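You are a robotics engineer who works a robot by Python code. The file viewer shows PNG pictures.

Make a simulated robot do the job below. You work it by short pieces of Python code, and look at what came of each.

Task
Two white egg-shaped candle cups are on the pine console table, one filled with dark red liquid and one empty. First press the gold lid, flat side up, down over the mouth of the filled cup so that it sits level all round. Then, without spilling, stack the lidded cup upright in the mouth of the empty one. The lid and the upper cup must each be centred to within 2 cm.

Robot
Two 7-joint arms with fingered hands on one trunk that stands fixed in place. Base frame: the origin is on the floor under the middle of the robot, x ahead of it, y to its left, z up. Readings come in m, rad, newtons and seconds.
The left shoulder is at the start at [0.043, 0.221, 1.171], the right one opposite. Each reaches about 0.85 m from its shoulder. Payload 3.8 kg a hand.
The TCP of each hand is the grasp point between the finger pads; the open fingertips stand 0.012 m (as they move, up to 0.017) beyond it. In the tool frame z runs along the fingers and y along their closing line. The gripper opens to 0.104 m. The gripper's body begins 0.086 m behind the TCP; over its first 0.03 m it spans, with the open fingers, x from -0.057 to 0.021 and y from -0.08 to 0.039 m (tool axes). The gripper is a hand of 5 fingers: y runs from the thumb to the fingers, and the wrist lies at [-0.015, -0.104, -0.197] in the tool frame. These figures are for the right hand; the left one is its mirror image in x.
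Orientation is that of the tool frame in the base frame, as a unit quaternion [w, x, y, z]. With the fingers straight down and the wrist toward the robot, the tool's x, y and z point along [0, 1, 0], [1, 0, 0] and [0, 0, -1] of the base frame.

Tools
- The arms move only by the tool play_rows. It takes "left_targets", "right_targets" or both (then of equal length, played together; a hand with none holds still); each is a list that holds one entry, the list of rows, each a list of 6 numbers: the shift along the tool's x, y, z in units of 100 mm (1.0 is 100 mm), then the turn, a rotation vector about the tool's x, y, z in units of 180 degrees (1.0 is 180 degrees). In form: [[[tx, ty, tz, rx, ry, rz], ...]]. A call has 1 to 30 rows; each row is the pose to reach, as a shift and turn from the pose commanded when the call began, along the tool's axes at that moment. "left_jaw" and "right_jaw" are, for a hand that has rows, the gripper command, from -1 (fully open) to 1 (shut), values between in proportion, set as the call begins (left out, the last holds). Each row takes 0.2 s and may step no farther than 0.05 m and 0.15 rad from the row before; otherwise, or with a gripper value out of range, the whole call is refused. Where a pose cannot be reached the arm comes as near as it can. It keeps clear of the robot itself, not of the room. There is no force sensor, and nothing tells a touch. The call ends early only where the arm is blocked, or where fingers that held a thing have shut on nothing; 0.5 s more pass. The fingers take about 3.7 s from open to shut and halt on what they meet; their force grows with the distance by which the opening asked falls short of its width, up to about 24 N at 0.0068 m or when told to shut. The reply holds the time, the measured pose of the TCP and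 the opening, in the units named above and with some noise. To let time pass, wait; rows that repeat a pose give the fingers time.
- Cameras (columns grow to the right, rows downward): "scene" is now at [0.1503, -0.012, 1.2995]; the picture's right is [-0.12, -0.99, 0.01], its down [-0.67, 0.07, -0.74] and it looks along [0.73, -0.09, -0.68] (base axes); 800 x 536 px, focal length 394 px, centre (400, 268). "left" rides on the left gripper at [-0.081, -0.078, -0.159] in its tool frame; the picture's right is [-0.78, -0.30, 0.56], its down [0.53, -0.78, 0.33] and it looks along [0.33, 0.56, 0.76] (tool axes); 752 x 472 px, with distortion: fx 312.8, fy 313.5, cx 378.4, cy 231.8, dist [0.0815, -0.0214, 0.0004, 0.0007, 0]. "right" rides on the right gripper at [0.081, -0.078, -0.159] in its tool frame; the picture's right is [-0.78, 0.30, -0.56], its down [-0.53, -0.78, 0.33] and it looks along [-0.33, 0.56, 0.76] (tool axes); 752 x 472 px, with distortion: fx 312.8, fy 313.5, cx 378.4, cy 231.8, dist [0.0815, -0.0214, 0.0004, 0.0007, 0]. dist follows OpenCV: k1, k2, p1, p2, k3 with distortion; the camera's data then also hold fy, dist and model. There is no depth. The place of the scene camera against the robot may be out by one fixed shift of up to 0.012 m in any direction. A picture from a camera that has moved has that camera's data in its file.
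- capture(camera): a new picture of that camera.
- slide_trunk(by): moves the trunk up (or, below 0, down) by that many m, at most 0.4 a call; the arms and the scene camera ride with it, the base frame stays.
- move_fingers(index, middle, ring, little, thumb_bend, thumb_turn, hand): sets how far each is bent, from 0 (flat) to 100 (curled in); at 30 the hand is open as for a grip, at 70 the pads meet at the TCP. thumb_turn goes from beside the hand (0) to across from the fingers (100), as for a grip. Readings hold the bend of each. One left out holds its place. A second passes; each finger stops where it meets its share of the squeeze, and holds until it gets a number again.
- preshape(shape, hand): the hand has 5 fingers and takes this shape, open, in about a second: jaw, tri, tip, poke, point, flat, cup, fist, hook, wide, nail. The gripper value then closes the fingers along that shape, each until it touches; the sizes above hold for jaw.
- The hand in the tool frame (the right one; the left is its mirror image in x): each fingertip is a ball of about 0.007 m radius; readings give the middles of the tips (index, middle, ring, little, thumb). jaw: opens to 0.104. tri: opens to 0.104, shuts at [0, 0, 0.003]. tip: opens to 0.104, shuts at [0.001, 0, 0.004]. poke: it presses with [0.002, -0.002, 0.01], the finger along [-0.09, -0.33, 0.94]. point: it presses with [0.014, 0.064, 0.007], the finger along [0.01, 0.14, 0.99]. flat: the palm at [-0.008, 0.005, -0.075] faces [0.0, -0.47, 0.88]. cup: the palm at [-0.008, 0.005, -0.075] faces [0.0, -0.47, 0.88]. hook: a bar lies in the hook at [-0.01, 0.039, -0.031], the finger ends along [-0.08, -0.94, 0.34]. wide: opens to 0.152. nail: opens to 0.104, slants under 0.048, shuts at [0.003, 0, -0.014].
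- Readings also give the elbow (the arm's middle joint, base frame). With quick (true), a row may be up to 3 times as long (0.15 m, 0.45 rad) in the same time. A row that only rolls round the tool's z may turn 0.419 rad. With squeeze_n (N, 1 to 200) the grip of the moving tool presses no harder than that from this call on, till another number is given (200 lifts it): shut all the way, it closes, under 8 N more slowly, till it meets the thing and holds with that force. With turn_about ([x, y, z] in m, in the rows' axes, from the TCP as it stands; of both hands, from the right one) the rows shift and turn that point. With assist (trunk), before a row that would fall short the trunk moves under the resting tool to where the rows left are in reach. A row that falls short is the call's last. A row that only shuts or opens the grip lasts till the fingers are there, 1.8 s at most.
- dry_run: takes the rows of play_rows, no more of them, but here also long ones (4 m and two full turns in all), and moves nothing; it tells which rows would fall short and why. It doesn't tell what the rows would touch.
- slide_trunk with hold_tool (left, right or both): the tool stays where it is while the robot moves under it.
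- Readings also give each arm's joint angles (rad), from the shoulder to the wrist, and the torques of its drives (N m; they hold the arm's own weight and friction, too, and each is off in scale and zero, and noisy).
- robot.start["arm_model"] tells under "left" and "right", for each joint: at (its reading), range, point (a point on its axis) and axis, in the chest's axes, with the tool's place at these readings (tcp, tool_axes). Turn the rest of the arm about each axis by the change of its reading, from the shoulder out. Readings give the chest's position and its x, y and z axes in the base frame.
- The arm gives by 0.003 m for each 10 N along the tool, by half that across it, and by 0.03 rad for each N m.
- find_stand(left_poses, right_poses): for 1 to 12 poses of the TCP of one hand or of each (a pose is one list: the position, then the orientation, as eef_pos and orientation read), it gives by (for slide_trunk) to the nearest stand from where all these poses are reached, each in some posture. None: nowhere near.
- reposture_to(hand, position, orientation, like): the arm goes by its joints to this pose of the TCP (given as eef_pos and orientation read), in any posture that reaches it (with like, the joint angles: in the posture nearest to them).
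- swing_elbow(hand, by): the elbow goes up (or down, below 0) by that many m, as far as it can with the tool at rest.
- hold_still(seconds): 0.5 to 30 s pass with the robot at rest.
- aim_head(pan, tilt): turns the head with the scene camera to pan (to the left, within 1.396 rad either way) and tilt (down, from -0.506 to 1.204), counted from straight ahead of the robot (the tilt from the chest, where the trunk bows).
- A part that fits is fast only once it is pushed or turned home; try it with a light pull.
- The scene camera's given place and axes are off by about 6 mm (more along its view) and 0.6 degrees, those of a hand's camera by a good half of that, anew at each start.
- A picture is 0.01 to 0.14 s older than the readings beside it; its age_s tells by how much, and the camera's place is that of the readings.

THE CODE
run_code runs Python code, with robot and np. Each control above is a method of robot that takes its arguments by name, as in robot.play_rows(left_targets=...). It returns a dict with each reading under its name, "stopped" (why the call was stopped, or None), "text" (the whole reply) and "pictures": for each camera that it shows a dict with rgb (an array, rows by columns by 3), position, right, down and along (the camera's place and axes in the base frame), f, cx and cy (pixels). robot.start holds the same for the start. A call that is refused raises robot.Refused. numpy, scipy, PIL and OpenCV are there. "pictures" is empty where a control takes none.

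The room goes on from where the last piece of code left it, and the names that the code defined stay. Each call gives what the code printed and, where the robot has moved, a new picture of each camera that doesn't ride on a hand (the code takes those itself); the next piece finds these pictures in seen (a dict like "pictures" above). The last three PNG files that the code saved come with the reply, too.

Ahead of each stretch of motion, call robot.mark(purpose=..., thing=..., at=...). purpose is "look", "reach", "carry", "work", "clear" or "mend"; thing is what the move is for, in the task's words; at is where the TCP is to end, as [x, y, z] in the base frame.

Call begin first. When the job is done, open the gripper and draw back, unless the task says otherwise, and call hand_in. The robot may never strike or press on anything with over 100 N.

Request:
begin()

```text
The code runs in /workdir/runs/start0.
time: 0.0
left_eef_pos: [0.5914, 0.06, 1.2632]
left_orientation: [0.0, 0.708, 0.706, -0.001]
left_opening: 0.1038
left_shape: jaw
left_bend: [30.0, 30.0, 30.0, 30.0, 30.0, 97.0]
left_fingertips: [[-0.0059, 0.0573, 0.0024], [0.0113, 0.0595, 0.0042], [0.0279, 0.0602, 0.0005], [0.0431, 0.0571, -0.0196], [0.0002, -0.059, 0.0015]]
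left_joint angles: [1.82, 0.169, -0.777, 1.173, 0.791, -1.911, 0.653]
left_joint torques: [12.79, -1.32, 4.33, 1.87, -0.24, 0.65, -0.15]
left_elbow: [0.3278, 0.2489, 1.2302]
right_eef_pos: [0.441, -0.2771, 1.2058]
right_orientation: [0.0, 0.707, 0.707, -0.001]
right_opening: 0.1039
right_shape: jaw
right_bend: [30.0, 30.0, 30.0, 30.0, 30.0, 97.0]
right_fingertips: [[0.0056, 0.0585, 0.003], [-0.0106, 0.059, 0.003], [-0.028, 0.0589, -0.0007], [-0.0431, 0.0577, -0.0185], [-0.0003, -0.0596, 0.0027]]
right_joint angles: [1.388, 0.99, -0.424, 2.023, 1.248, -2.011, 0.679]
right_joint torques: [13.82, 2.0, 3.76, -0.17, -0.55, 0.62, -0.1]
right_elbow: [0.2127, -0.4579, 1.1495]
trunk travel left (down, up): [-0.248, 0.209]
chest position: [0.0033, 0.0008, 1.1767]
chest axes: [[0.9933, -0.0002, -0.1154], [0.0002, 1.0, 0.0001], [0.1154, -0.0001, 0.9933]]
head pan, tilt: [-0.117, 0.627]
at 0 s; pictures: scene
```

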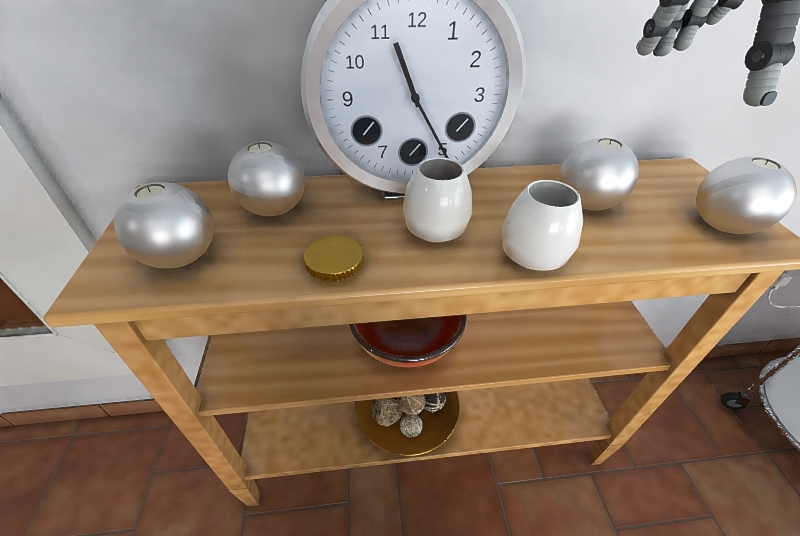

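```python
import numpy as np, cv2
from PIL import Image
S=robot.start
print([k for k in S.keys()])
print(S['arm_model'])
pics={}
for c in ['scene','left','right']:
    r=robot.capture(camera=c)
    p=r['pictures'][c]; pics[c]=p
    print(c,{k:v for k,v in p.items() if k!='rgb'})
Image.fromarray(pics['left']['rgb']).save('l.png')
Image.fromarray(pics['right']['rgb']).save('r.png')
Image.fromarray(pics['scene']['rgb']).crop((280,130,620,310)).resize((1360,720),Image.LANCZOS).save('s.png')
```

```text
['stopped', 'text', 'time', 'left_eef_pos', 'left_orientation', 'left_opening', 'left_shape', 'left_bend', 'left_fingertips', 'left_joint angles', 'left_joint torques', 'left_elbow', 'right_eef_pos', 'right_orientation', 'right_opening', 'right_shape', 'right_bend', 'right_fingertips', 'right_joint angles', 'right_joint torques', 'right_elbow', 'trunk travel left (down, up)', 'chest position', 'chest axes', 'head pan, tilt', 'pictures', 'arm_model']
{'left': {'at': [1.82038, 0.16912, -0.77754, 1.17321, 0.79098, -1.91061, 0.65328], 'range': [[-1.15192, 2.96706], [-0.40143, 2.56563], [-2.56563, 2.56563], [0.03491, 2.51327], [-2.86234, 2.86234], [-2.00713, 2.00713], [-3.00197, 3.00197]], 'point': [[0.0397, 0.1522, 0.0002], [0.0397, 0.2212, 0.0002], [0.1233, 0.2359, 0.0216], [0.3168, 0.2499, 0.0927], [0.3763, 0.2023, 0.1706], [0.4461, 0.0746, 0.3397], [0.484, 0.0746, 0.2998]], 'axis': [[0.0, -1.0, 0.0001], [-0.2472, 0.0001, 0.969], [-0.9552, -0.1682, -0.2437], [0.2896, -0.7026, -0.65], [-0.3128, 0.5724, -0.758], [-0.4396, -0.7947, -0.4187], [-0.6896, -0.0001, 0.7242]], 'slides': [False, False, False, False, False, False, False], 'tcp': [0.5725, 0.0596, 0.1557], 'tool_axes': [[-0.0007, 1.0, -0.0005], [0.9934, 0.0008, 0.1149], [0.1149, -0.0004, -0.9934]]}, 'right': {'at': [1.38771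, 0.98995, -0.42324, 2.02353, 1.24826, -2.0101, 0.67893], 'range': [[-1.15192, 2.96706], [-0.40143, 2.56563], [-2.56563, 2.56563], [0.03491, 2.51327], [-2.86234, 2.86234], [-2.00713, 2.00713], [-3.00197, 3.00197]], 'point': [[0.0397, -0.152, 0.0002], [0.0396, -0.221, 0.0002], [0.0869, -0.2943, -0.0085], [0.2121, -0.4585, -0.0042], [0.2557, -0.4182, 0.0873], [0.304, -0.2914, 0.2643], [0.342, -0.2914, 0.2244]], 'axis': [[0.0, -1.0, 0.0001], [-0.1817, -0.0001, -0.9833], [0.5395, -0.836, -0.0997], [-0.6749, -0.5002, 0.5425], [0.2167, 0.5684, 0.7937], [0.455, -0.7781, 0.433], [0.6896, 0.0002, -0.7242]], 'slides': [False, False, False, False, False, False, False], 'tcp': [0.4304, -0.2763, 0.0803], 'tool_axes': [[-0.0003, 1.0, 0.0], [0.9934, 0.0003, 0.1149], [0.1149, 0.0001, -0.9934]]}}
scene {'position': array([ 0.1503, -0.012 ,  1.2995]), 'right': array([-0.1158, -0.9932,  0.0134]), 'down': array([-0.6725,  0.0685, -0.7369]), 'along': array([ 0.7309, -0.0943, -0.6759]), 'f': 394.3, 'cx': 400.0, 'cy': 268.0, 'age_s': 0.039}
left {'position': array([ 0.512 , -0.0219,  1.4219]), 'right': array([-0.2962, -0.7766, -0.5561]), 'down': array([-0.7761,  0.535 , -0.3337]), 'along': array([ 0.5566,  0.3328, -0.7612]), 'f': 312.8, 'cx': 378.4, 'cy': 231.8, 'fy': 313.5, 'dist': array([ 0.0815, -0.0214,  0.0004,  0.0007,  0.    ]), 'model': 'radial', 'age_s': 0.04}
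right {'position': array([ 0.3626, -0.1946,  1.3625]), 'right': array([ 0.2962, -0.7758,  0.5572]), 'down': array([-0.7765, -0.5352, -0.3324]), 'along': array([ 0.5561, -0.3342, -0.7609]), 'f': 312.8, 'cx': 378.4, 'cy': 231.8, 'fy': 313.5, 'dist': array([ 0.0815, -0.0214,  0.0004,  0.0007,  0.    ]), 'model': 'radial', 'age_s': 0.042}
at 0 s; pictures: l.png, r.png, s.png
```

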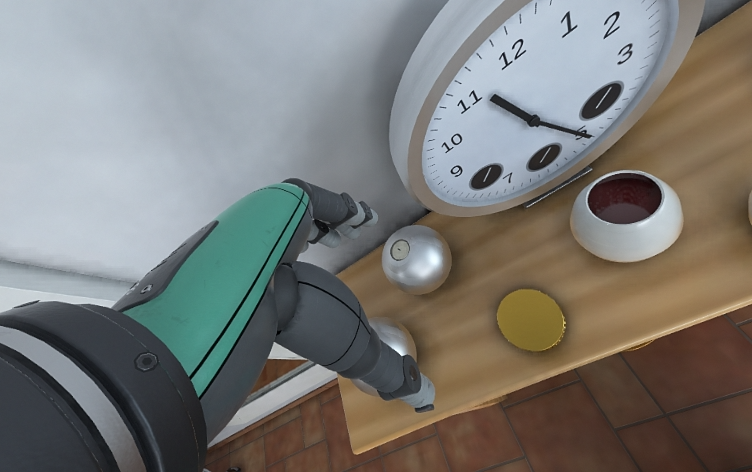

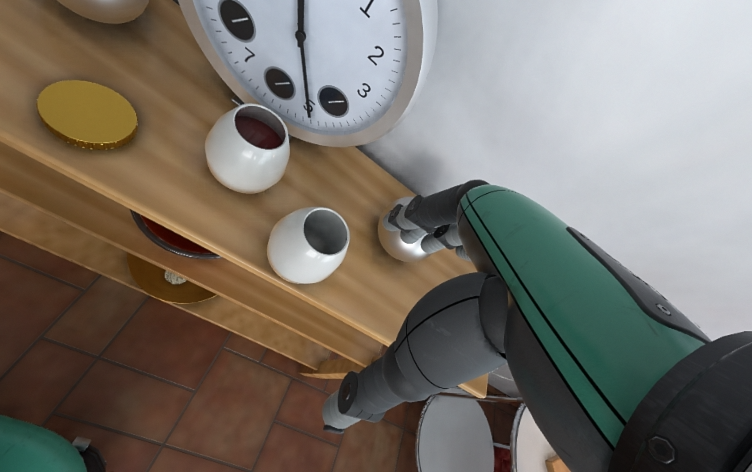

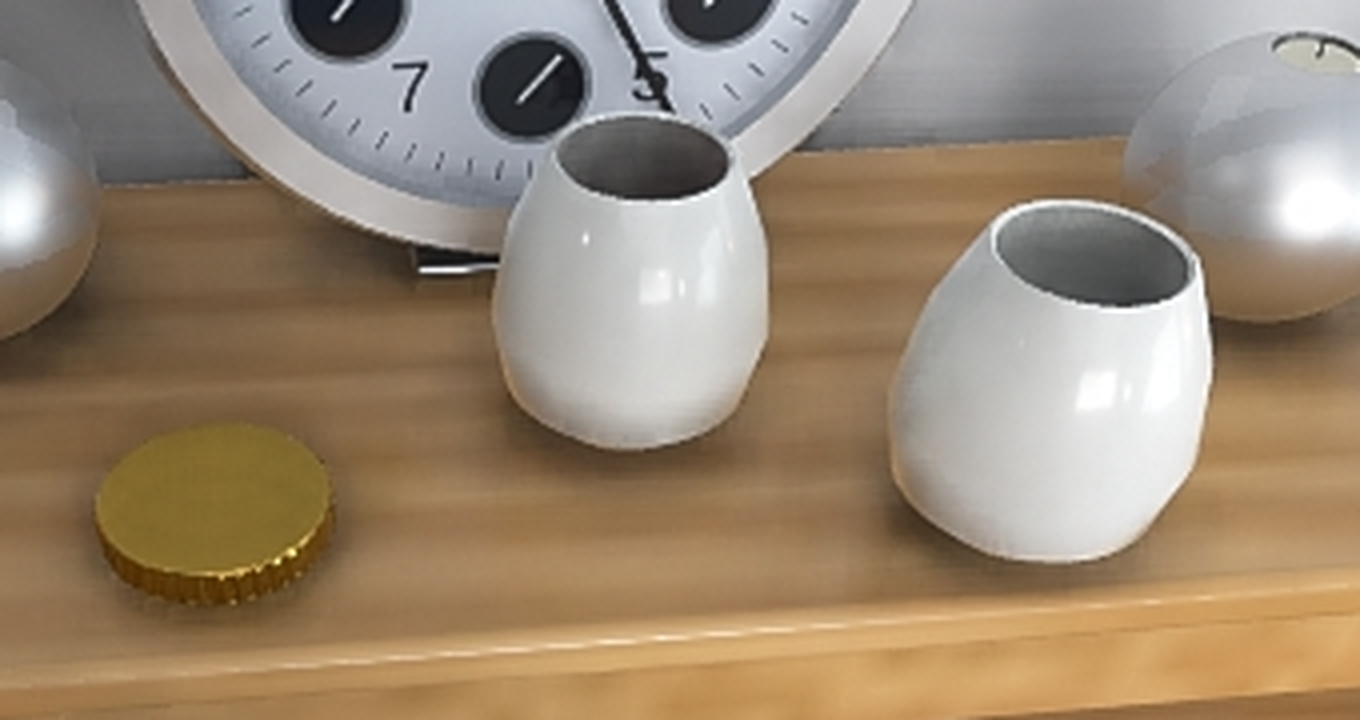

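```python
def zoom(p,box,s,name,pts=None):
    im=Image.fromarray(p['rgb']).crop(box).resize(((box[2]-box[0])*s,(box[3]-box[1])*s),Image.BICUBIC)
    a=np.array(im).copy()
    if pts is not None:
        for (P,col) in pts:
            for u,v in np.atleast_2d(P):
                cv2.circle(a,(int(round((u-box[0]+.5)*s)),int(round((v-box[1]+.5)*s))),1,col,-1)
    if name: Image.fromarray(a).save(name)
    return a
def K(p): return np.array([[p['f'],0,p['cx']],[0,p.get('fy',p['f']),p['cy']],[0,0,1.]])
def Rm(p): return np.array([p['right'],p['down'],p['along']])
def ray(p,uv):
    uv=np.atleast_2d(np.array(uv,float))
    n=cv2.undistortPoints(uv.reshape(-1,1,2),K(p),np.array(p.get('dist',np.zeros(5)),float)).reshape(-1,2)
    d=np.c_[n,np.ones(len(n))]@Rm(p)
    return d/np.linalg.norm(d,axis=1)[:,None]
def proj(p,X):
    X=np.atleast_2d(X); c=(X-p['position'])@Rm(p).T
    uv,_=cv2.projectPoints(c.reshape(-1,1,3),np.zeros(3),np.zeros(3),K(p),np.array(p.get('dist',np.zeros(5)),float))
    return uv.reshape(-1,2)
def tri(obs):
    A=np.zeros((3,3));b=np.zeros(3)
    for p,uv in obs:
        d=ray(p,uv)[0];M=np.eye(3)-np.outer(d,d);A+=M;b+=M@p['position']
    X=np.linalg.solve(A,b)
    return X,[np.round(proj(p,X)[0]-uv,1) for p,uv in obs]
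def onz(p,uv,z):
    d=ray(p,uv);return p['position']+d*((z-p['position'][2])/d[:,2])[:,None]
sc,L,R=pics['scene'],pics['left'],pics['right']
print('lid',tri([(sc,(333,254.5)),(L,(530,320)),(R,(87,112))]))
print('filled',tri([(sc,(440,169)),(L,(624.5,197.5)),(R,(260.5,127))]))
print('empty',tri([(sc,(553,193)),(R,(326,232))]))
print('clock c',tri([(sc,(415.5,97)),(L,(534,120)),(R,(300.5,36))]))
zoom(L,(480,150,700,370),5,'l.png');zoom(R,(20,60,380,300),4,'r.png');
```

```text
lid (array([0.60131832, 0.02821122, 0.91156654]), [array([1.7, 3.7]), array([2.3, 2. ]), array([ 0.9, -7.6])])
filled (array([ 0.65829946, -0.13606152,  1.01232698]), [array([1.4, 4.4]), array([ 4.7, -0.5]), array([-0.6, -7.4])])
empty (array([ 0.56667274, -0.27098207,  1.02487245]), [array([4.4, 1.9]), array([-1.8, -4.4])])
clock c (array([ 0.77036393, -0.11328318,  1.0751021 ]), [array([1. , 5.1]), array([ 4. , -2.3]), array([-1.1, -8.9])])
at 0 s; pictures: l.png, r.png
```

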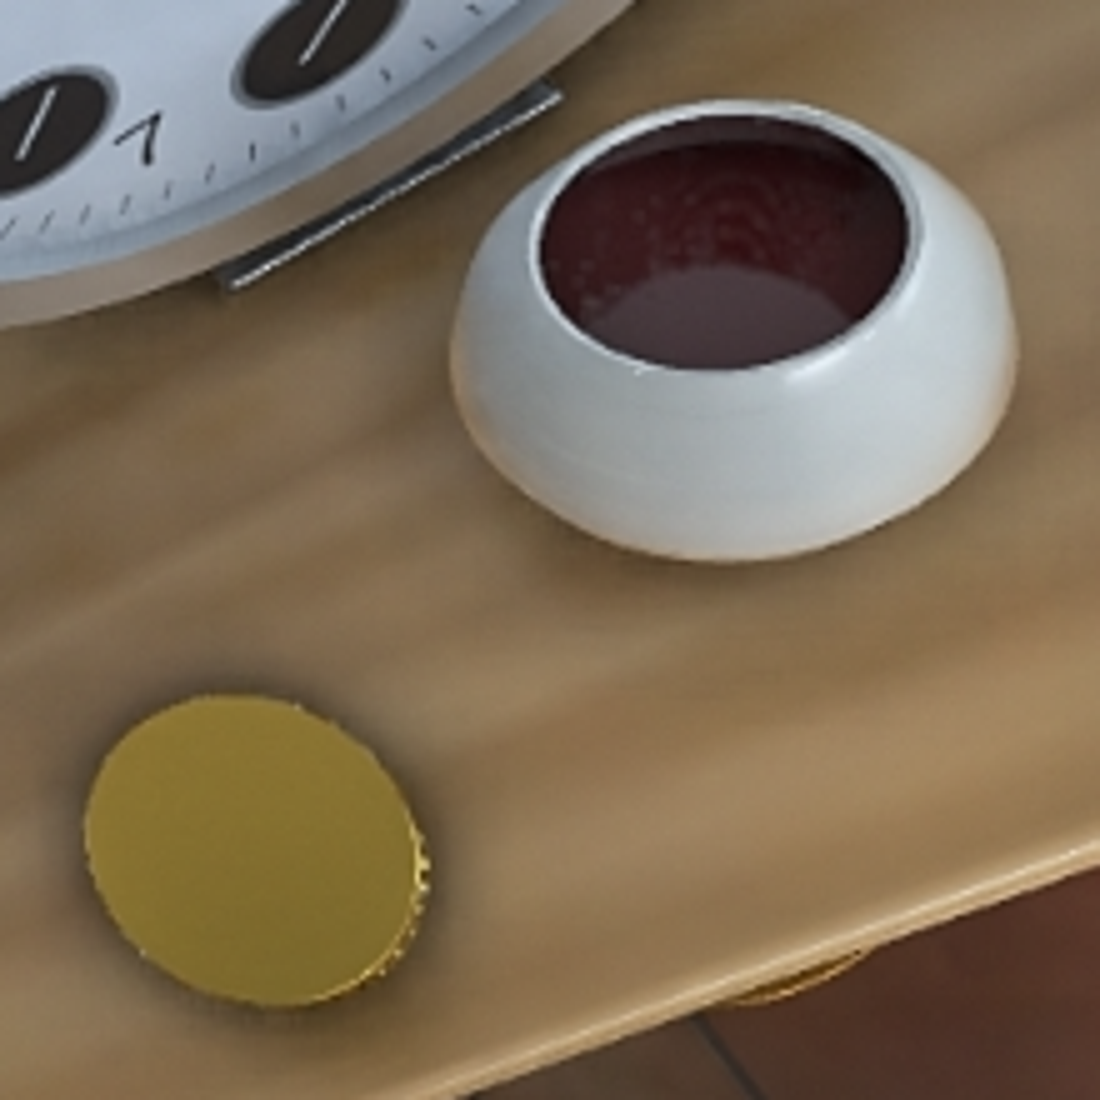

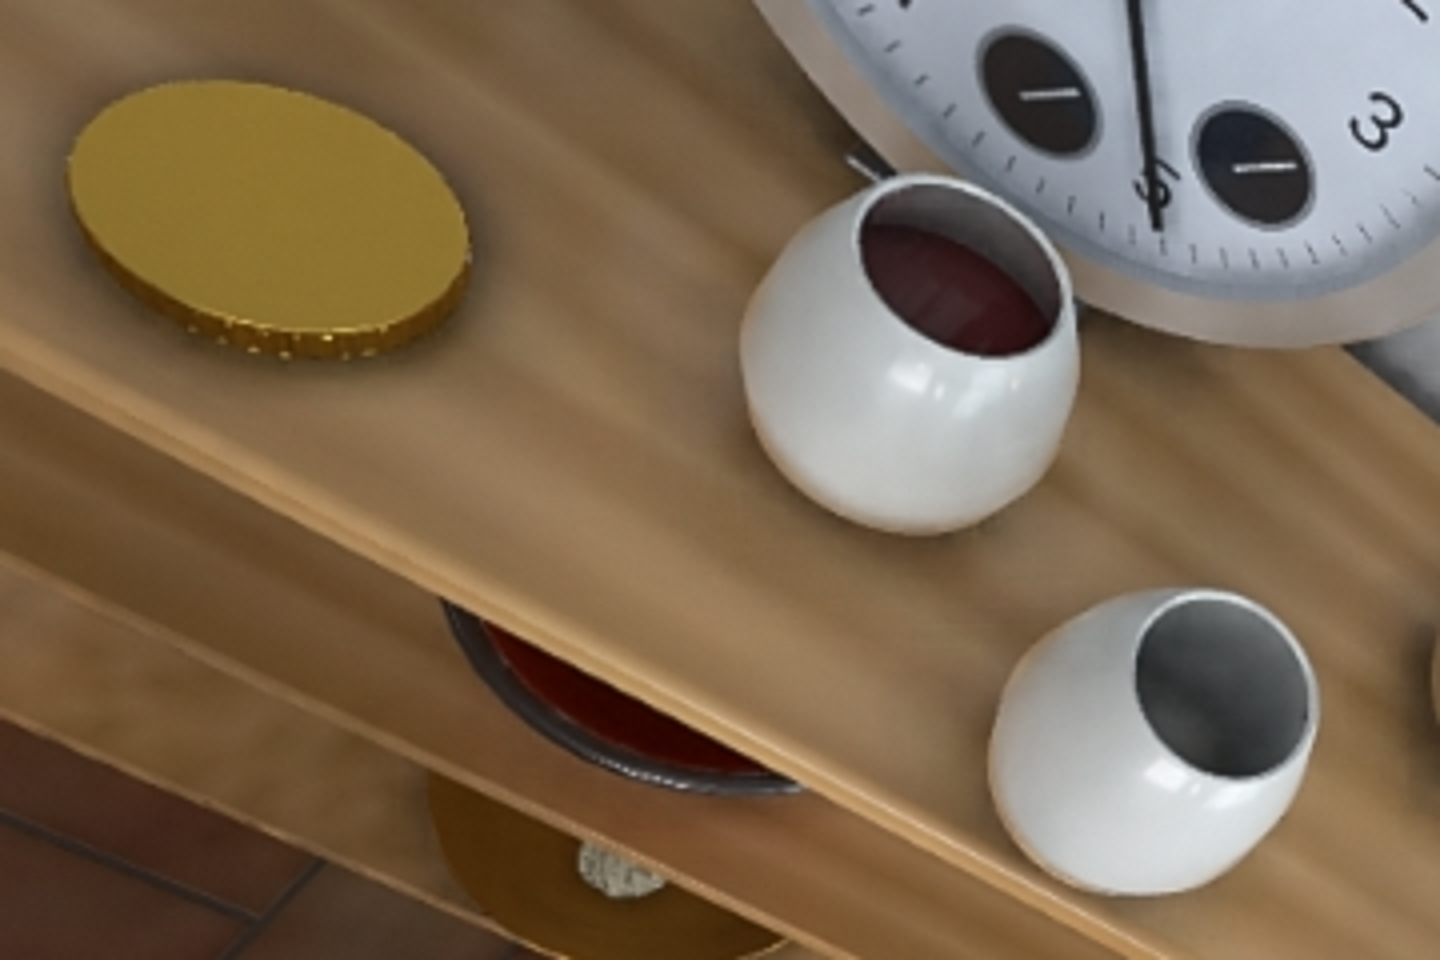

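```python
def grid(p,box,s,name,step=10):
    a=zoom(p,box,s,None)
    for u in range((box[0]//step+1)*step,box[2],step):
        x=int((u-box[0]+.5)*s); cv2.line(a,(x,0),(x,8),(255,0,0),1)
        if u%(2*step)==0: cv2.putText(a,str(u),(x-12,20),0,0.4,(255,0,0),1)
    for v in range((box[1]//step+1)*step,box[3],step):
        y=int((v-box[1]+.5)*s); cv2.line(a,(0,y),(8,y),(255,0,0),1)
        if v%(2*step)==0: cv2.putText(a,str(v),(10,y+4),0,0.4,(255,0,0),1)
    Image.fromarray(a).save(name)
grid(sc,(300,0,540,210),5,'s.png');grid(L,(410,0,690,230),5,'l.png');grid(R,(180,0,440,160),5,'r.png')
```

```text
at 0 s; pictures: s.png, l.png, r.png
```

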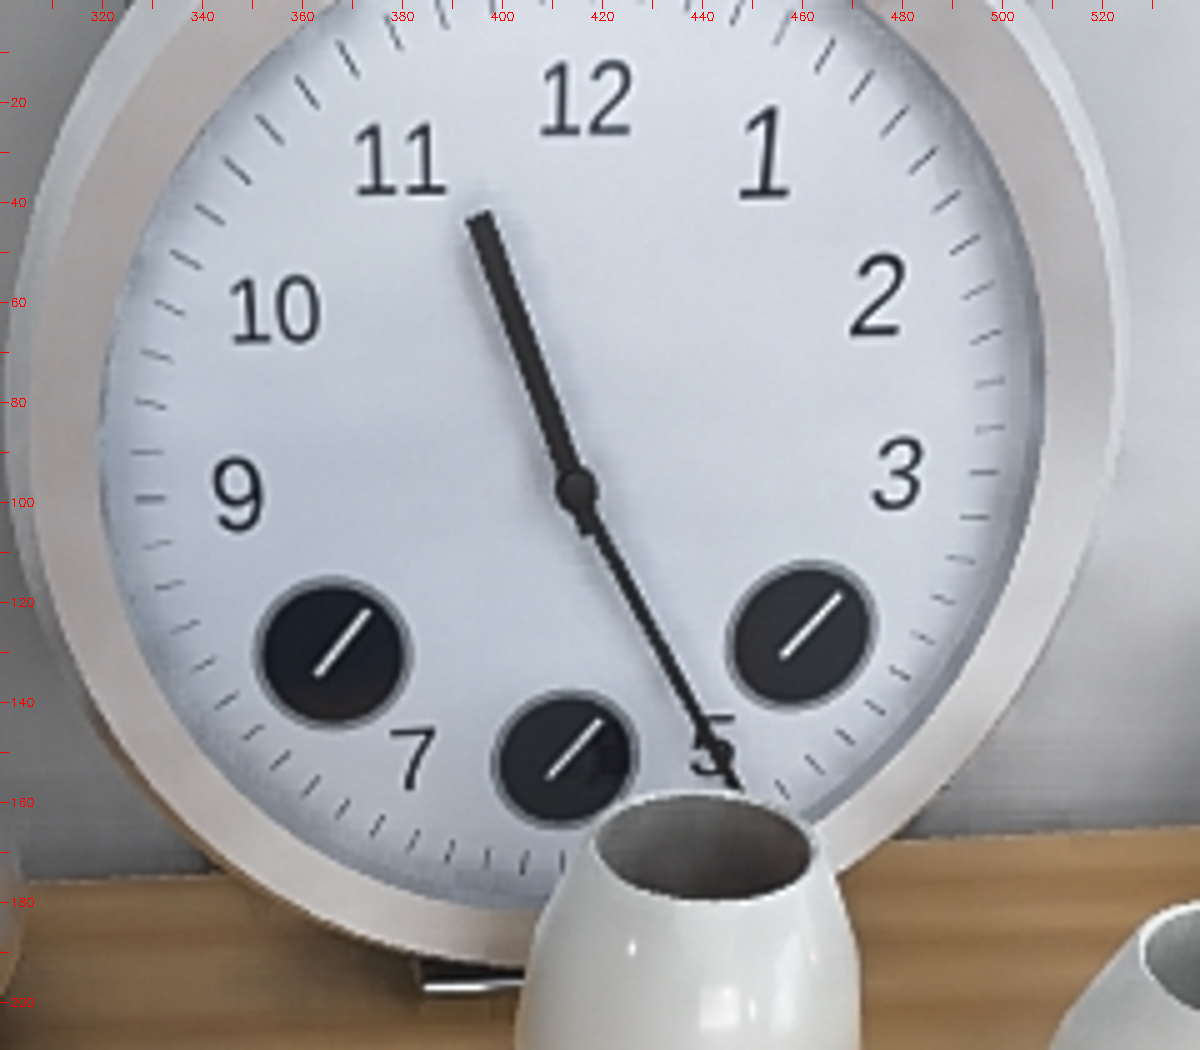

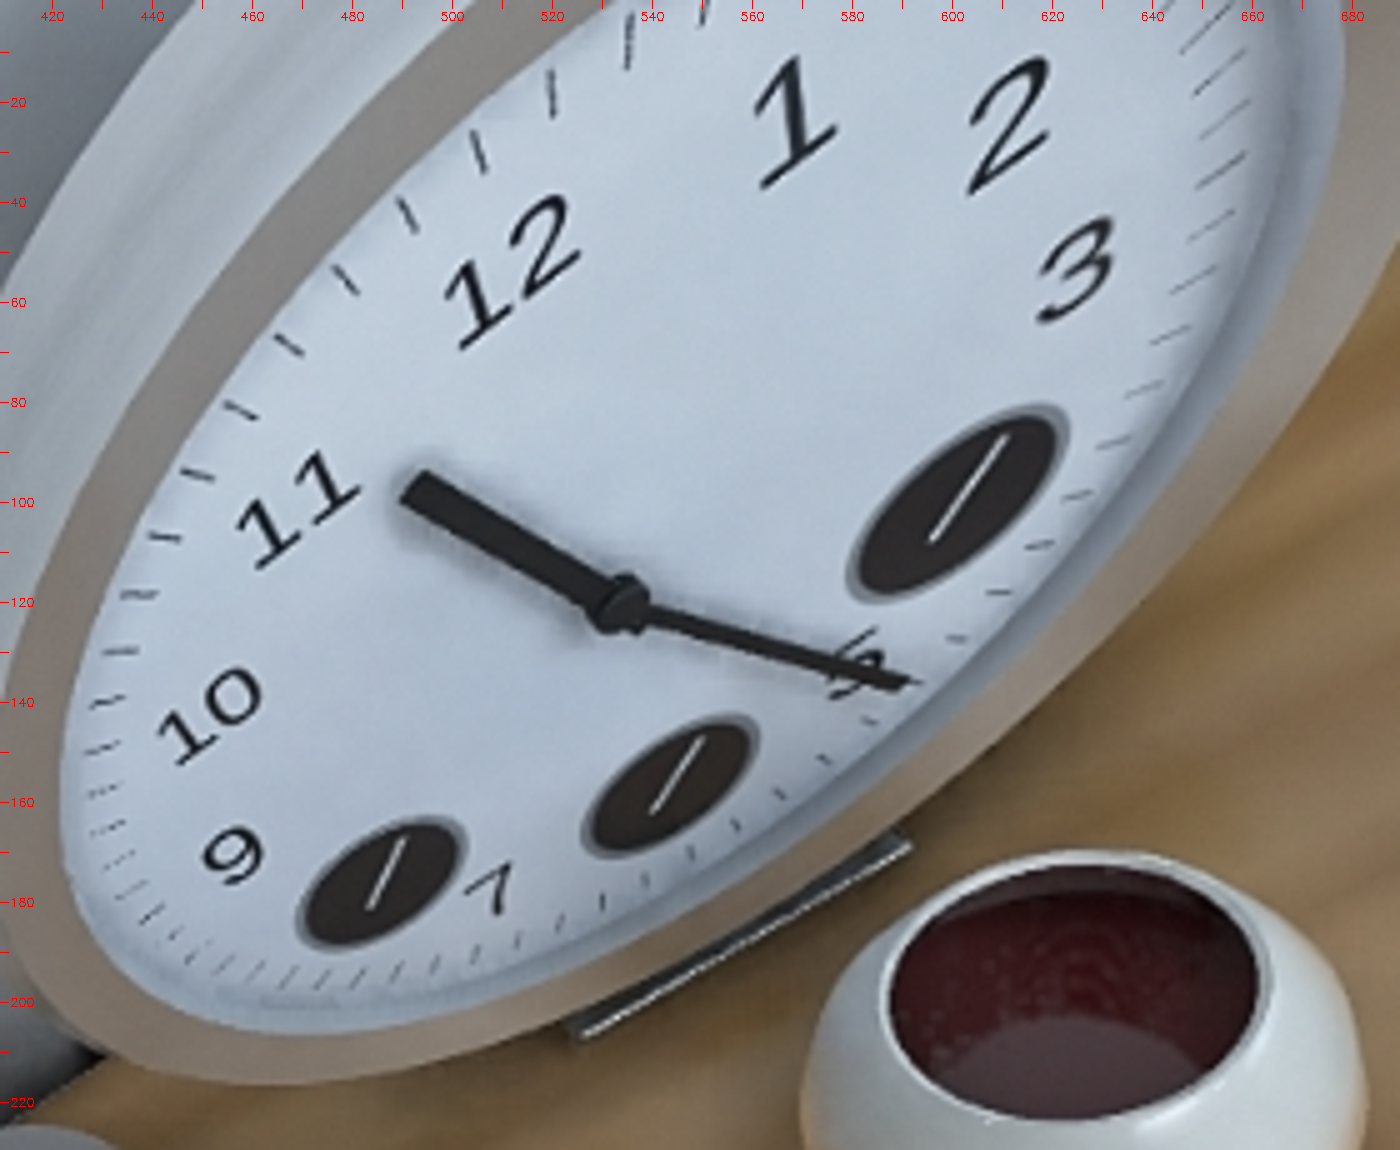

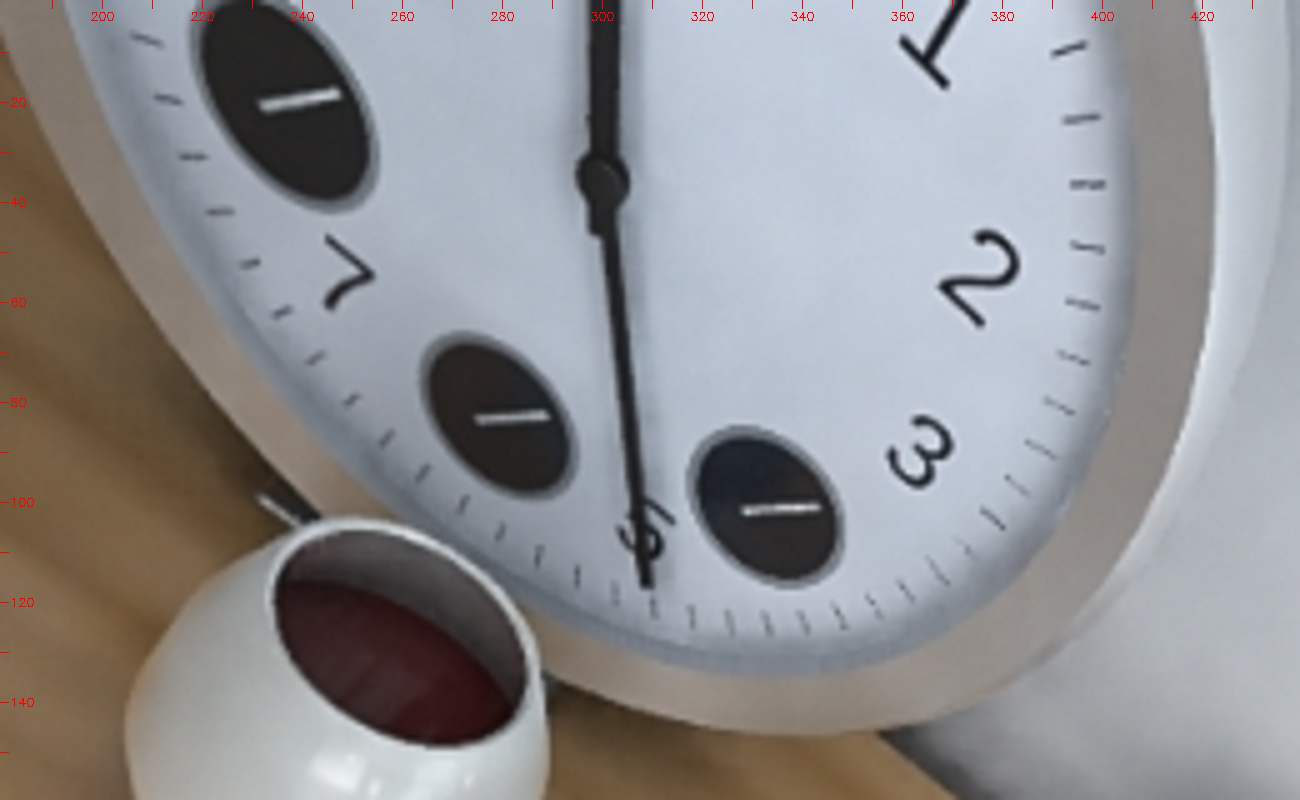

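```python
def cap(c,n=4):
    ims=[];ps=[];rs=[]
    for i in range(n):
        r=robot.capture(camera=c);p=r['pictures'][c];ims.append(p['rgb'].astype(float));ps.append(p);rs.append(r)
    q=dict(ps[-1]);q['rgb']=np.mean(ims,0).round().astype(np.uint8)
    for k in ['position','right','down','along']: q[k]=np.mean([p[k] for p in ps],0)
    U,_,Vt=np.linalg.svd(Rm(q));M=U@Vt;q['right'],q['down'],q['along']=M
    q['sd']=np.std([p['position'] for p in ps],0)
    return q,rs
for c in ['scene','left','right']:
    q,rs=cap(c,5);pics[c]=q;print(c,q['position'],q['sd'])
print(rs[-1]['text']); print(rs[-1].keys())
sc,L,R=pics['scene'],pics['left'],pics['right']
grid(sc,(620,0,800,120),6,'s.png');grid(L,(280,160,460,430),4,'l.png');grid(R,(300,170,500,450),4,'r.png')
```

```text
scene [ 0.1503 -0.012   1.2995] [0. 0. 0.]
left [ 0.512  -0.0219  1.4219] [0. 0. 0.]
right [ 0.3626 -0.1946  1.3625] [0. 0. 0.]
taken
dict_keys(['stopped', 'text', 'taken', 'pictures'])
at 0 s; pictures: s.png, l.png, r.png
```

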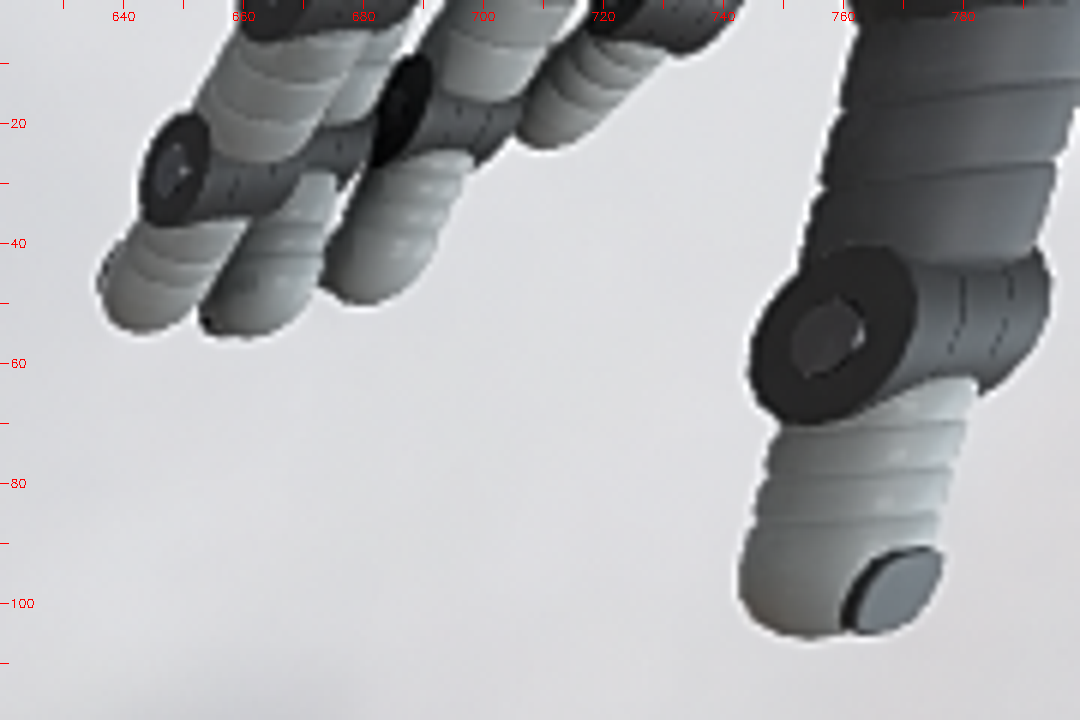

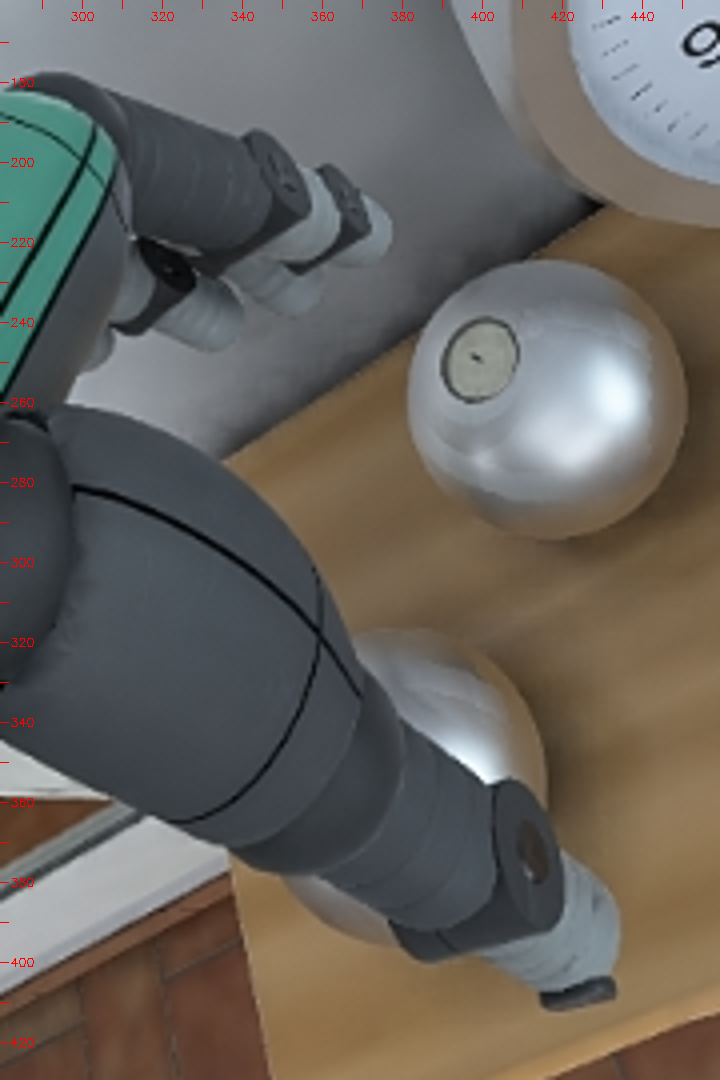

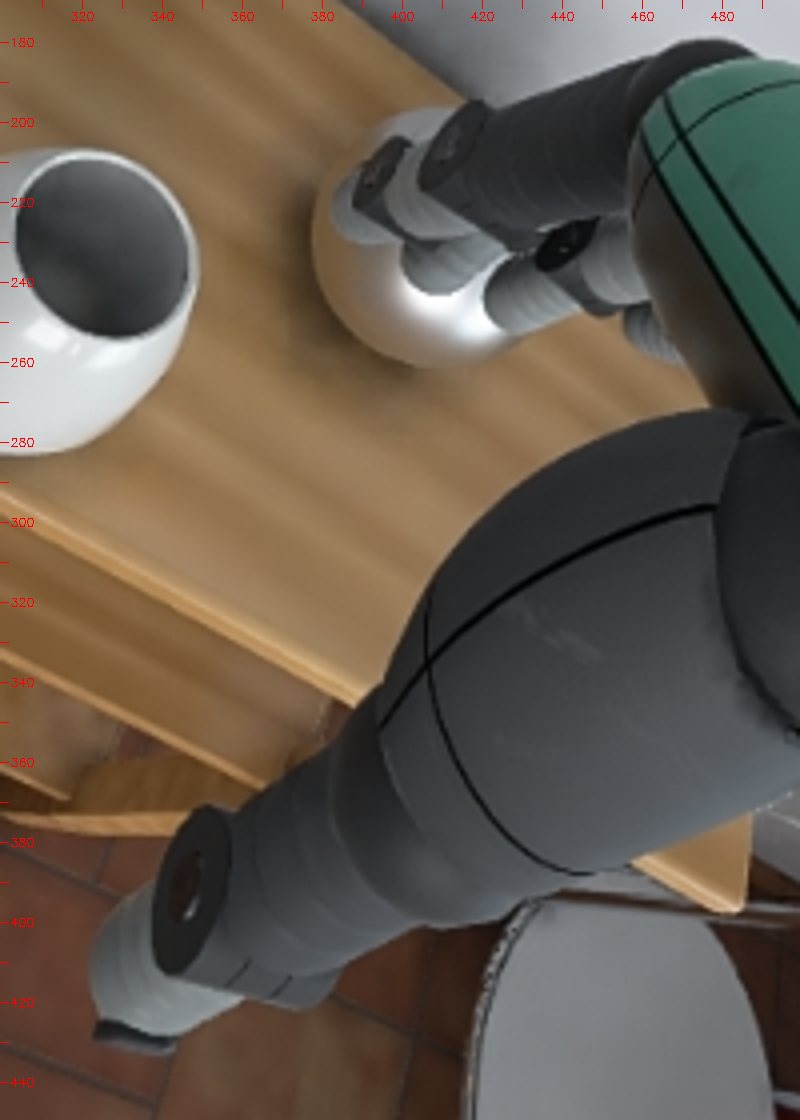

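```python
from scipy.spatial.transform import Rotation as Rot
from scipy.optimize import least_squares
from scipy.ndimage import map_coordinates, gaussian_filter
def q2R(q): return Rot.from_quat([q[1],q[2],q[3],q[0]]).as_matrix()
def R2q(M):
    q=Rot.from_matrix(M).as_quat();return [float(q[3]),float(q[0]),float(q[1]),float(q[2])]
def z2u(box,s,xy): return np.array([box[0]+xy[0]/s-.5,box[1]+xy[1]/s-.5])
IM={'s0':('scene',sc),'l0':('left',L),'r0':('right',R)}
PT=[]
def addp(im,box,s,d):
    for k,v in d.items(): PT.append((im,k,z2u(box,s,v)))
addp('s0',(300,0),5,dict(L0=(317,676),L1=(370,610),M0=(548,778),M1=(601,720),R0=(781,659),R1=(841,593),s7a=(391,732),s7b=(435,730),s7c=(405,790),o1a=(740,197),o1b=(790,195),t2a=(851,333),t2b=(899,331),hr=(479,215),st=(424,988),d12a=(541,133),d12b=(632,132),d10=(234,342)))
addp('l0',(410,0),5,dict(L0=(370,909),L1=(402,838),M0=(654,814),M1=(702,736),R0=(932,542),R1=(1005,436),s7a=(465,890),s7b=(510,865),s7c=(500,914),o1a=(762,187),o1b=(836,123),t2a=(970,192),t2b=(1048,133),hr=(412,486),st=(582,1036),d12a=(460,348),d12b=(580,250),d10=(176,765)))
addp('r0',(180,0),5,dict(L0=(260,106),L1=(340,94),M0=(476,419),M1=(549,415),R0=(743,511),R1=(820,507),s7a=(326,237),s7b=(373,274),s7c=(326,307),o1a=(902,38),o1b=(947,87),t2a=(940,286),t2b=(983,324),st=(260,496)))
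tipsR=np.array([[0.006,0.059,0.003],[-0.011,0.059,0.004],[-0.028,0.06,0],[-0.043,0.057,-0.019],[0,-0.06,0.002]])
tipsL=tipsR*[-1,1,1]
def tipsW(r,h,t=None):
    t=np.array(r[h+'_fingertips']) if t is None else t
    return np.array(r[h+'_eef_pos'])+t@q2R(r[h+'_orientation']).T
wr=tipsW(S,'right',tipsR);wl=tipsW(S,'left',tipsL)
KN=[]
for i,uv in {0:(642.8,47.8),1:(660.8,48.7),2:(680.7,43.2),3:(712,18.2),4:(755.3,95.3)}.items(): KN.append(('s0',wr[i],np.array(uv),2.0))
for i,uv in {0:(368.3,217.5),1:(352.5,230.3),2:(332.8,239),4:(419.5,393)}.items(): KN.append(('l0',wl[i],np.array(uv),2.0 if i<4 else 3))
for i,uv in {0:(391.5,221.3),1:(408.8,234.5),2:(428.8,244.5),4:(337,412.5)}.items(): KN.append(('r0',wr[i],np.array(uv),2.0 if i<4 else 3))
for im,X,uv,s in KN: print(im,np.round(proj(IM[im][1],X)[0]-uv,1))
grid(sc,(290,220,380,295),12,'s.png');grid(sc,(395,150,595,280),7,'s2.png')
```

```text
s0 [ 3.2 12.9]
s0 [ 2.7 12.9]
s0 [ 2.2 12.7]
s0 [ 0.8 13.6]
s0 [ 4.  15.7]
l0 [-3.6 -3.7]
l0 [-4.4 -3.2]
l0 [-5.3 -2.6]
l0 [-1.5  3.5]
r0 [ 2.3 -7.2]
r0 [ 1.8 -7.1]
r0 [ 2.6 -7.6]
r0 [  3.3 -13.7]
at 0 s; pictures: s.png, s2.png
```

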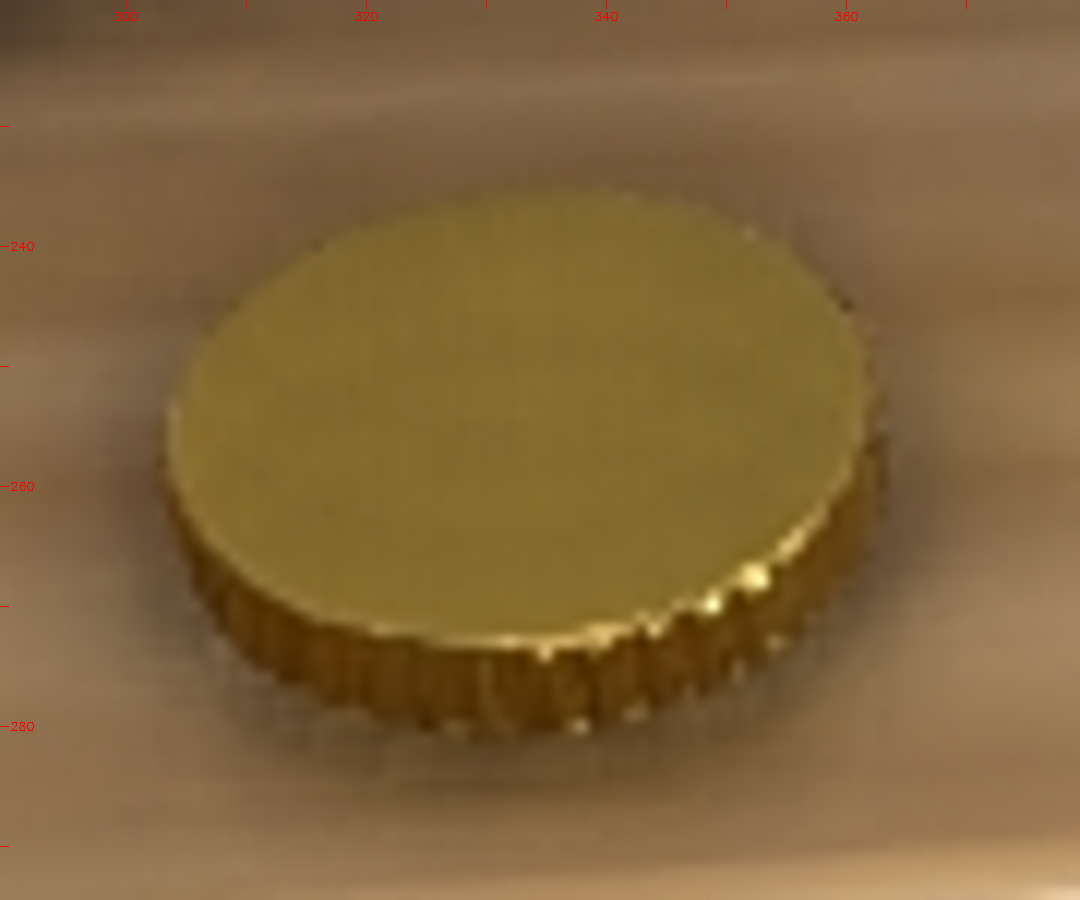

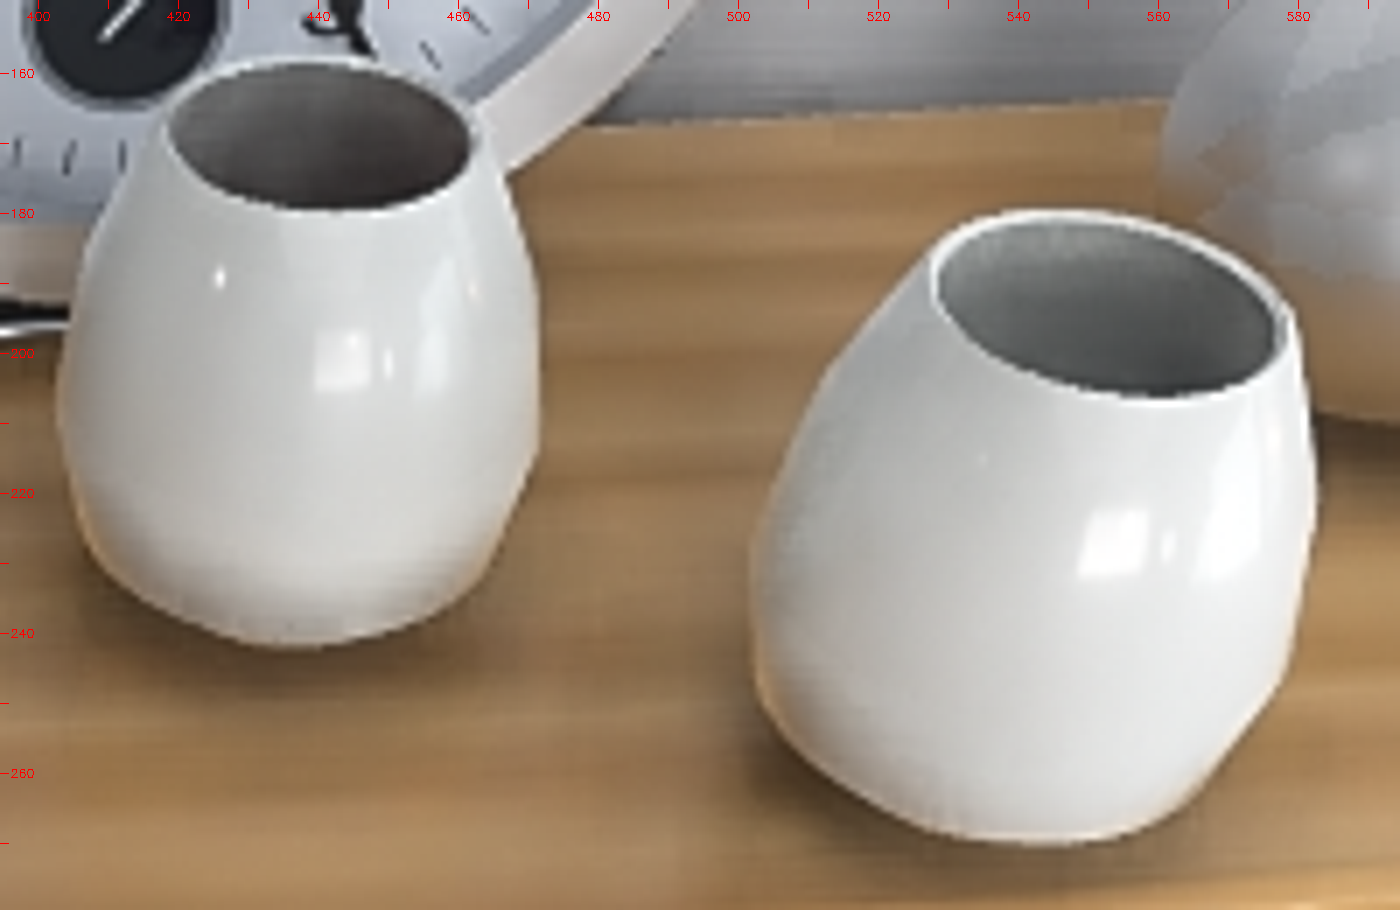

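```python
def chan(p,kind):
    a=p['rgb'].astype(float)
    if kind=='gray': return a.mean(2)
    if kind=='gold': return a[...,1]*2-a[...,0]*0.9-a[...,2]*1.1
    if kind=='white': return a[...,2]
def edges(p,pts,kind,sign,n=48,w=2.5,it=2,keep=None):
    g=gaussian_filter(chan(p,kind),0.6);pts=np.array(pts,np.float32)
    for _ in range(it):
        (cx,cy),(a,b),an=cv2.fitEllipse(pts);an=np.radians(an);M=np.array([[np.cos(an),-np.sin(an)],[np.sin(an),np.cos(an)]])
        out=[]
        for t in np.linspace(0,2*np.pi,n,endpoint=False):
            x=np.array([cx,cy])+M@[a/2*np.cos(t),b/2*np.sin(t)];nn=M@[np.cos(t)/a,np.sin(t)/b];nn/=np.linalg.norm(nn)
            if keep is not None and not keep(x): continue
            s=np.arange(-w,w+.01,.1);f=lambda s:map_coordinates(g,[x[1]+s*nn[1],x[0]+s*nn[0]],order=1)
            d=sign*(f(s+.6)-f(s-.6));d=gaussian_filter(d,3,mode='nearest');i=d.argmax()
            if 0<i<len(s)-1: out.append(x+s[i]*nn)
        pts=np.array(out,np.float32)
    return pts.astype(float)
def zz(box,s,l): return [z2u(box,s,v) for v in l]
CE=[]
CE.append(('s0','lid',edges(sc,zz((290,220),12,[(168,430),(300,260),(560,190),(800,265),(872,400),(770,560),(500,645),(260,590)]),'gold',-1)))
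CE.append(('l0','lid',edges(L,zz((480,150),5,[(86,830),(130,730),(240,694),(370,760),(420,870),(370,975),(270,1005),(140,950)]),'gold',-1)))
CE.append(('r0','lid',edges(R,zz((20,60),4,[(68,170),(120,95),(220,80),(380,130),(468,245),(420,312),(310,333),(150,280)]),'gold',-1)))
CE.append(('s0','F',edges(sc,zz((395,150),7,[(166,130),(220,78),(310,65),(420,85),(473,140),(420,198),(320,210),(220,192)]),'gray',1)))
CE.append(('l0','F',edges(L,zz((480,150),5,[(540,250),(600,155),(740,114),(860,150),(910,230),(850,325),(710,370),(590,335)]),'gray',1)))
CE.append(('r0','F',edges(R,zz((180,0),5,[(276,600),(300,545),(360,530),(470,570),(527,670),(500,728),(440,745),(320,690)]),'gray',1)))
CE.append(('s0','E',edges(sc,zz((395,150),7,[(936,285),(980,232),(1070,220),(1200,252),(1277,330),(1240,382),(1150,396),(1010,362)]),'gray',1)))
CE.append(('r0','E',edges(R,zz((20,60),4,[(1136,670),(1160,615),(1210,600),(1280,635),(1308,710),(1285,762),(1235,777),(1165,742)]),'gray',1)))
def adj(p,e):
    q=dict(p);M=Rm(p);q['position']=p['position']+e[:3]@M
    M2=Rot.from_rotvec(e[3:6]).as_matrix()@M;q['right'],q['down'],q['along']=M2;return q
CI={'lid':[.6,.03,.91,.043],'F':[.658,-.136,1.012,.03],'E':[.567,-.27,1.012,.03]}
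LN=[]  # (im,line,pts)
def cres(p,c,uv):
    X=onz(p,uv,c[2]);d=X[:,:2]-c[:2];a=np.arctan2(d[:,1],d[:,0])
    P=lambda a:proj(p,np.c_[c[0]+c[3]*np.cos(a),c[1]+c[3]*np.sin(a),np.full(len(a),c[2])])
    u=P(a);t=P(a+.01)-u;t/=np.linalg.norm(t,axis=1)[:,None]
    return (uv-u)[:,0]*t[:,1]-(uv-u)[:,1]*t[:,0]
EXTRA=lambda C,P:[(C['F'][2]-C['E'][2])/.0005,(C['F'][3]-C['E'][3])/.0003]
def BA(verbose=True):
    cams=['scene','left','right'];ims=list(IM);pn=sorted({k for _,k,_ in PT});cn=list(CI)
    x0=np.r_[np.zeros(18+6*len(ims)),np.concatenate([tri([(IM[i][1],uv) for i,k2,uv in PT if k2==k])[0] for k in pn]),np.concatenate([CI[k] for k in cn])]
    def un(x):
        E={c:x[6*i:6*i+6] for i,c in enumerate(cams)};o=18
        N={c:x[o+6*i:o+6*i+6] for i,c in enumerate(ims)};o+=6*len(ims)
        P={k:x[o+3*i:o+3*i+3] for i,k in enumerate(pn)};o+=3*len(pn)
        C={k:x[o+4*i:o+4*i+4] for i,k in enumerate(cn)}
        return E,N,P,C,{i:adj(IM[i][1],E[IM[i][0]]+N[i]) for i in ims}
    def f(x,rep=False):
        E,N,P,C,A=un(x);r=[]
        r.append(E['scene']/[.007,.007,.009,.008,.008,.008])
        for c in cams[1:]: r.append(E[c]/[.003,.003,.004,.005,.005,.005])
        for i in ims: r.append(N[i]/[.0004,.0004,.0004,.0012,.0012,.0012])
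        for i in ims:
            o=[(P[k],uv) for j,k,uv in PT if j==i]
            if o:
                e=(proj(A[i],np.array([a for a,b in o]))-np.array([b for a,b in o])).ravel();r.append(e/.5)
                if rep: print(i,'pts rms',e.std().round(2),np.abs(e).max().round(2))
        for i,X,uv,s in KN:
            e=proj(A[i],X)[0]-uv;r.append(e/s)
            if rep: print(i,'kn',e.round(1),end='; ')
        for i,k,uv in CE:
            e=cres(A[i],C[k],uv);r.append(e/1.0)
            if rep: print(i,k,np.sqrt((e**2).mean()).round(2),end='; ')
        r.append(np.array(EXTRA(C,P)))
        return np.concatenate(r)
    s=least_squares(f,x0,x_scale=.003,loss='soft_l1',f_scale=2)
    E,N,P,C,A=un(s.x);sd=un2=np.sqrt(np.diag(np.linalg.inv(s.jac.T@s.jac)))
    if verbose:
        f(s.x,True);print()
        for c in E: print(c,(E[c]*1000).round(1))
    for i,k in enumerate(cn): print(k,C[k].round(4),(sd[len(sd)-4*len(cn)+4*i:][:4]*1000).round(1))
    return E,P,C,A
E,P,C,A=BA()
print({k:v.round(3) for k,v in P.items()})
```

```text
s0 pts rms 0.19 0.67
l0 pts rms 0.16 0.46
r0 pts rms 0.18 0.48
s0 kn [1.2 0. ]; s0 kn [0.8 0. ]; s0 kn [ 0.4 -0.2]; s0 kn [-0.9  0.1]; s0 kn [ 1.3 -0. ]; l0 kn [-0.3 -0. ]; l0 kn [-0.7 -0.2]; l0 kn [-0.9  0.1]; l0 kn [ 0.7 -1. ]; r0 kn [-0.3 -0. ]; r0 kn [-0.7 -0. ]; r0 kn [ 0.1 -0.6]; r0 kn [-0.6 -2. ]; s0 lid 0.38; l0 lid 0.33; r0 lid 0.31; s0 F 0.19; l0 F 0.16; r0 F 0.16; s0 E 0.18; r0 E 0.14; 
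scene [ 2.3  7.9  0.1  7.  -0.3 -0.9]
left [-2.7 -2.1 -8.6 -0.3 -2.7 -0. ]
right [ 1.2 -4.3  0.8 -3.1 -3.   0.2]
lid [0.6086 0.0293 0.8983 0.0445] [1.8 1.2 2.9 0.3]
F [ 0.6653 -0.1394  1.0019  0.032 ] [1.8 0.8 2.  0.2]
E [ 0.5842 -0.2805  1.002   0.0321] [1.5 1.2 1.9 0.2]
{'L0': array([ 0.786, -0.03 ,  1.005]), 'L1': array([ 0.787, -0.048,  1.026]), 'M0': array([ 0.785, -0.11 ,  0.965]), 'M1': array([ 0.786, -0.128,  0.985]), 'R0': array([ 0.786, -0.19 ,  1.005]), 'R1': array([ 0.786, -0.207,  1.027]), 'd10': array([ 0.788, -0.011,  1.109]), 'd12a': array([ 0.786, -0.102,  1.163]), 'd12b': array([ 0.787, -0.128,  1.163]), 'hr': array([ 0.783, -0.084,  1.143]), 'o1a': array([ 0.786, -0.162,  1.147]), 'o1b': array([ 0.787, -0.176,  1.147]), 's7a': array([ 0.786, -0.055,  0.984]), 's7b': array([ 0.785, -0.069,  0.984]), 's7c': array([ 0.786, -0.06 ,  0.962]), 'st': array([ 0.77 , -0.063,  0.89 ]), 't2a': array([ 0.786, -0.2  ,  1.108]), 't2b': array([ 0.786, -0.214,  1.109])}
at 0 s; pictures: none, as the robot has not moved
```

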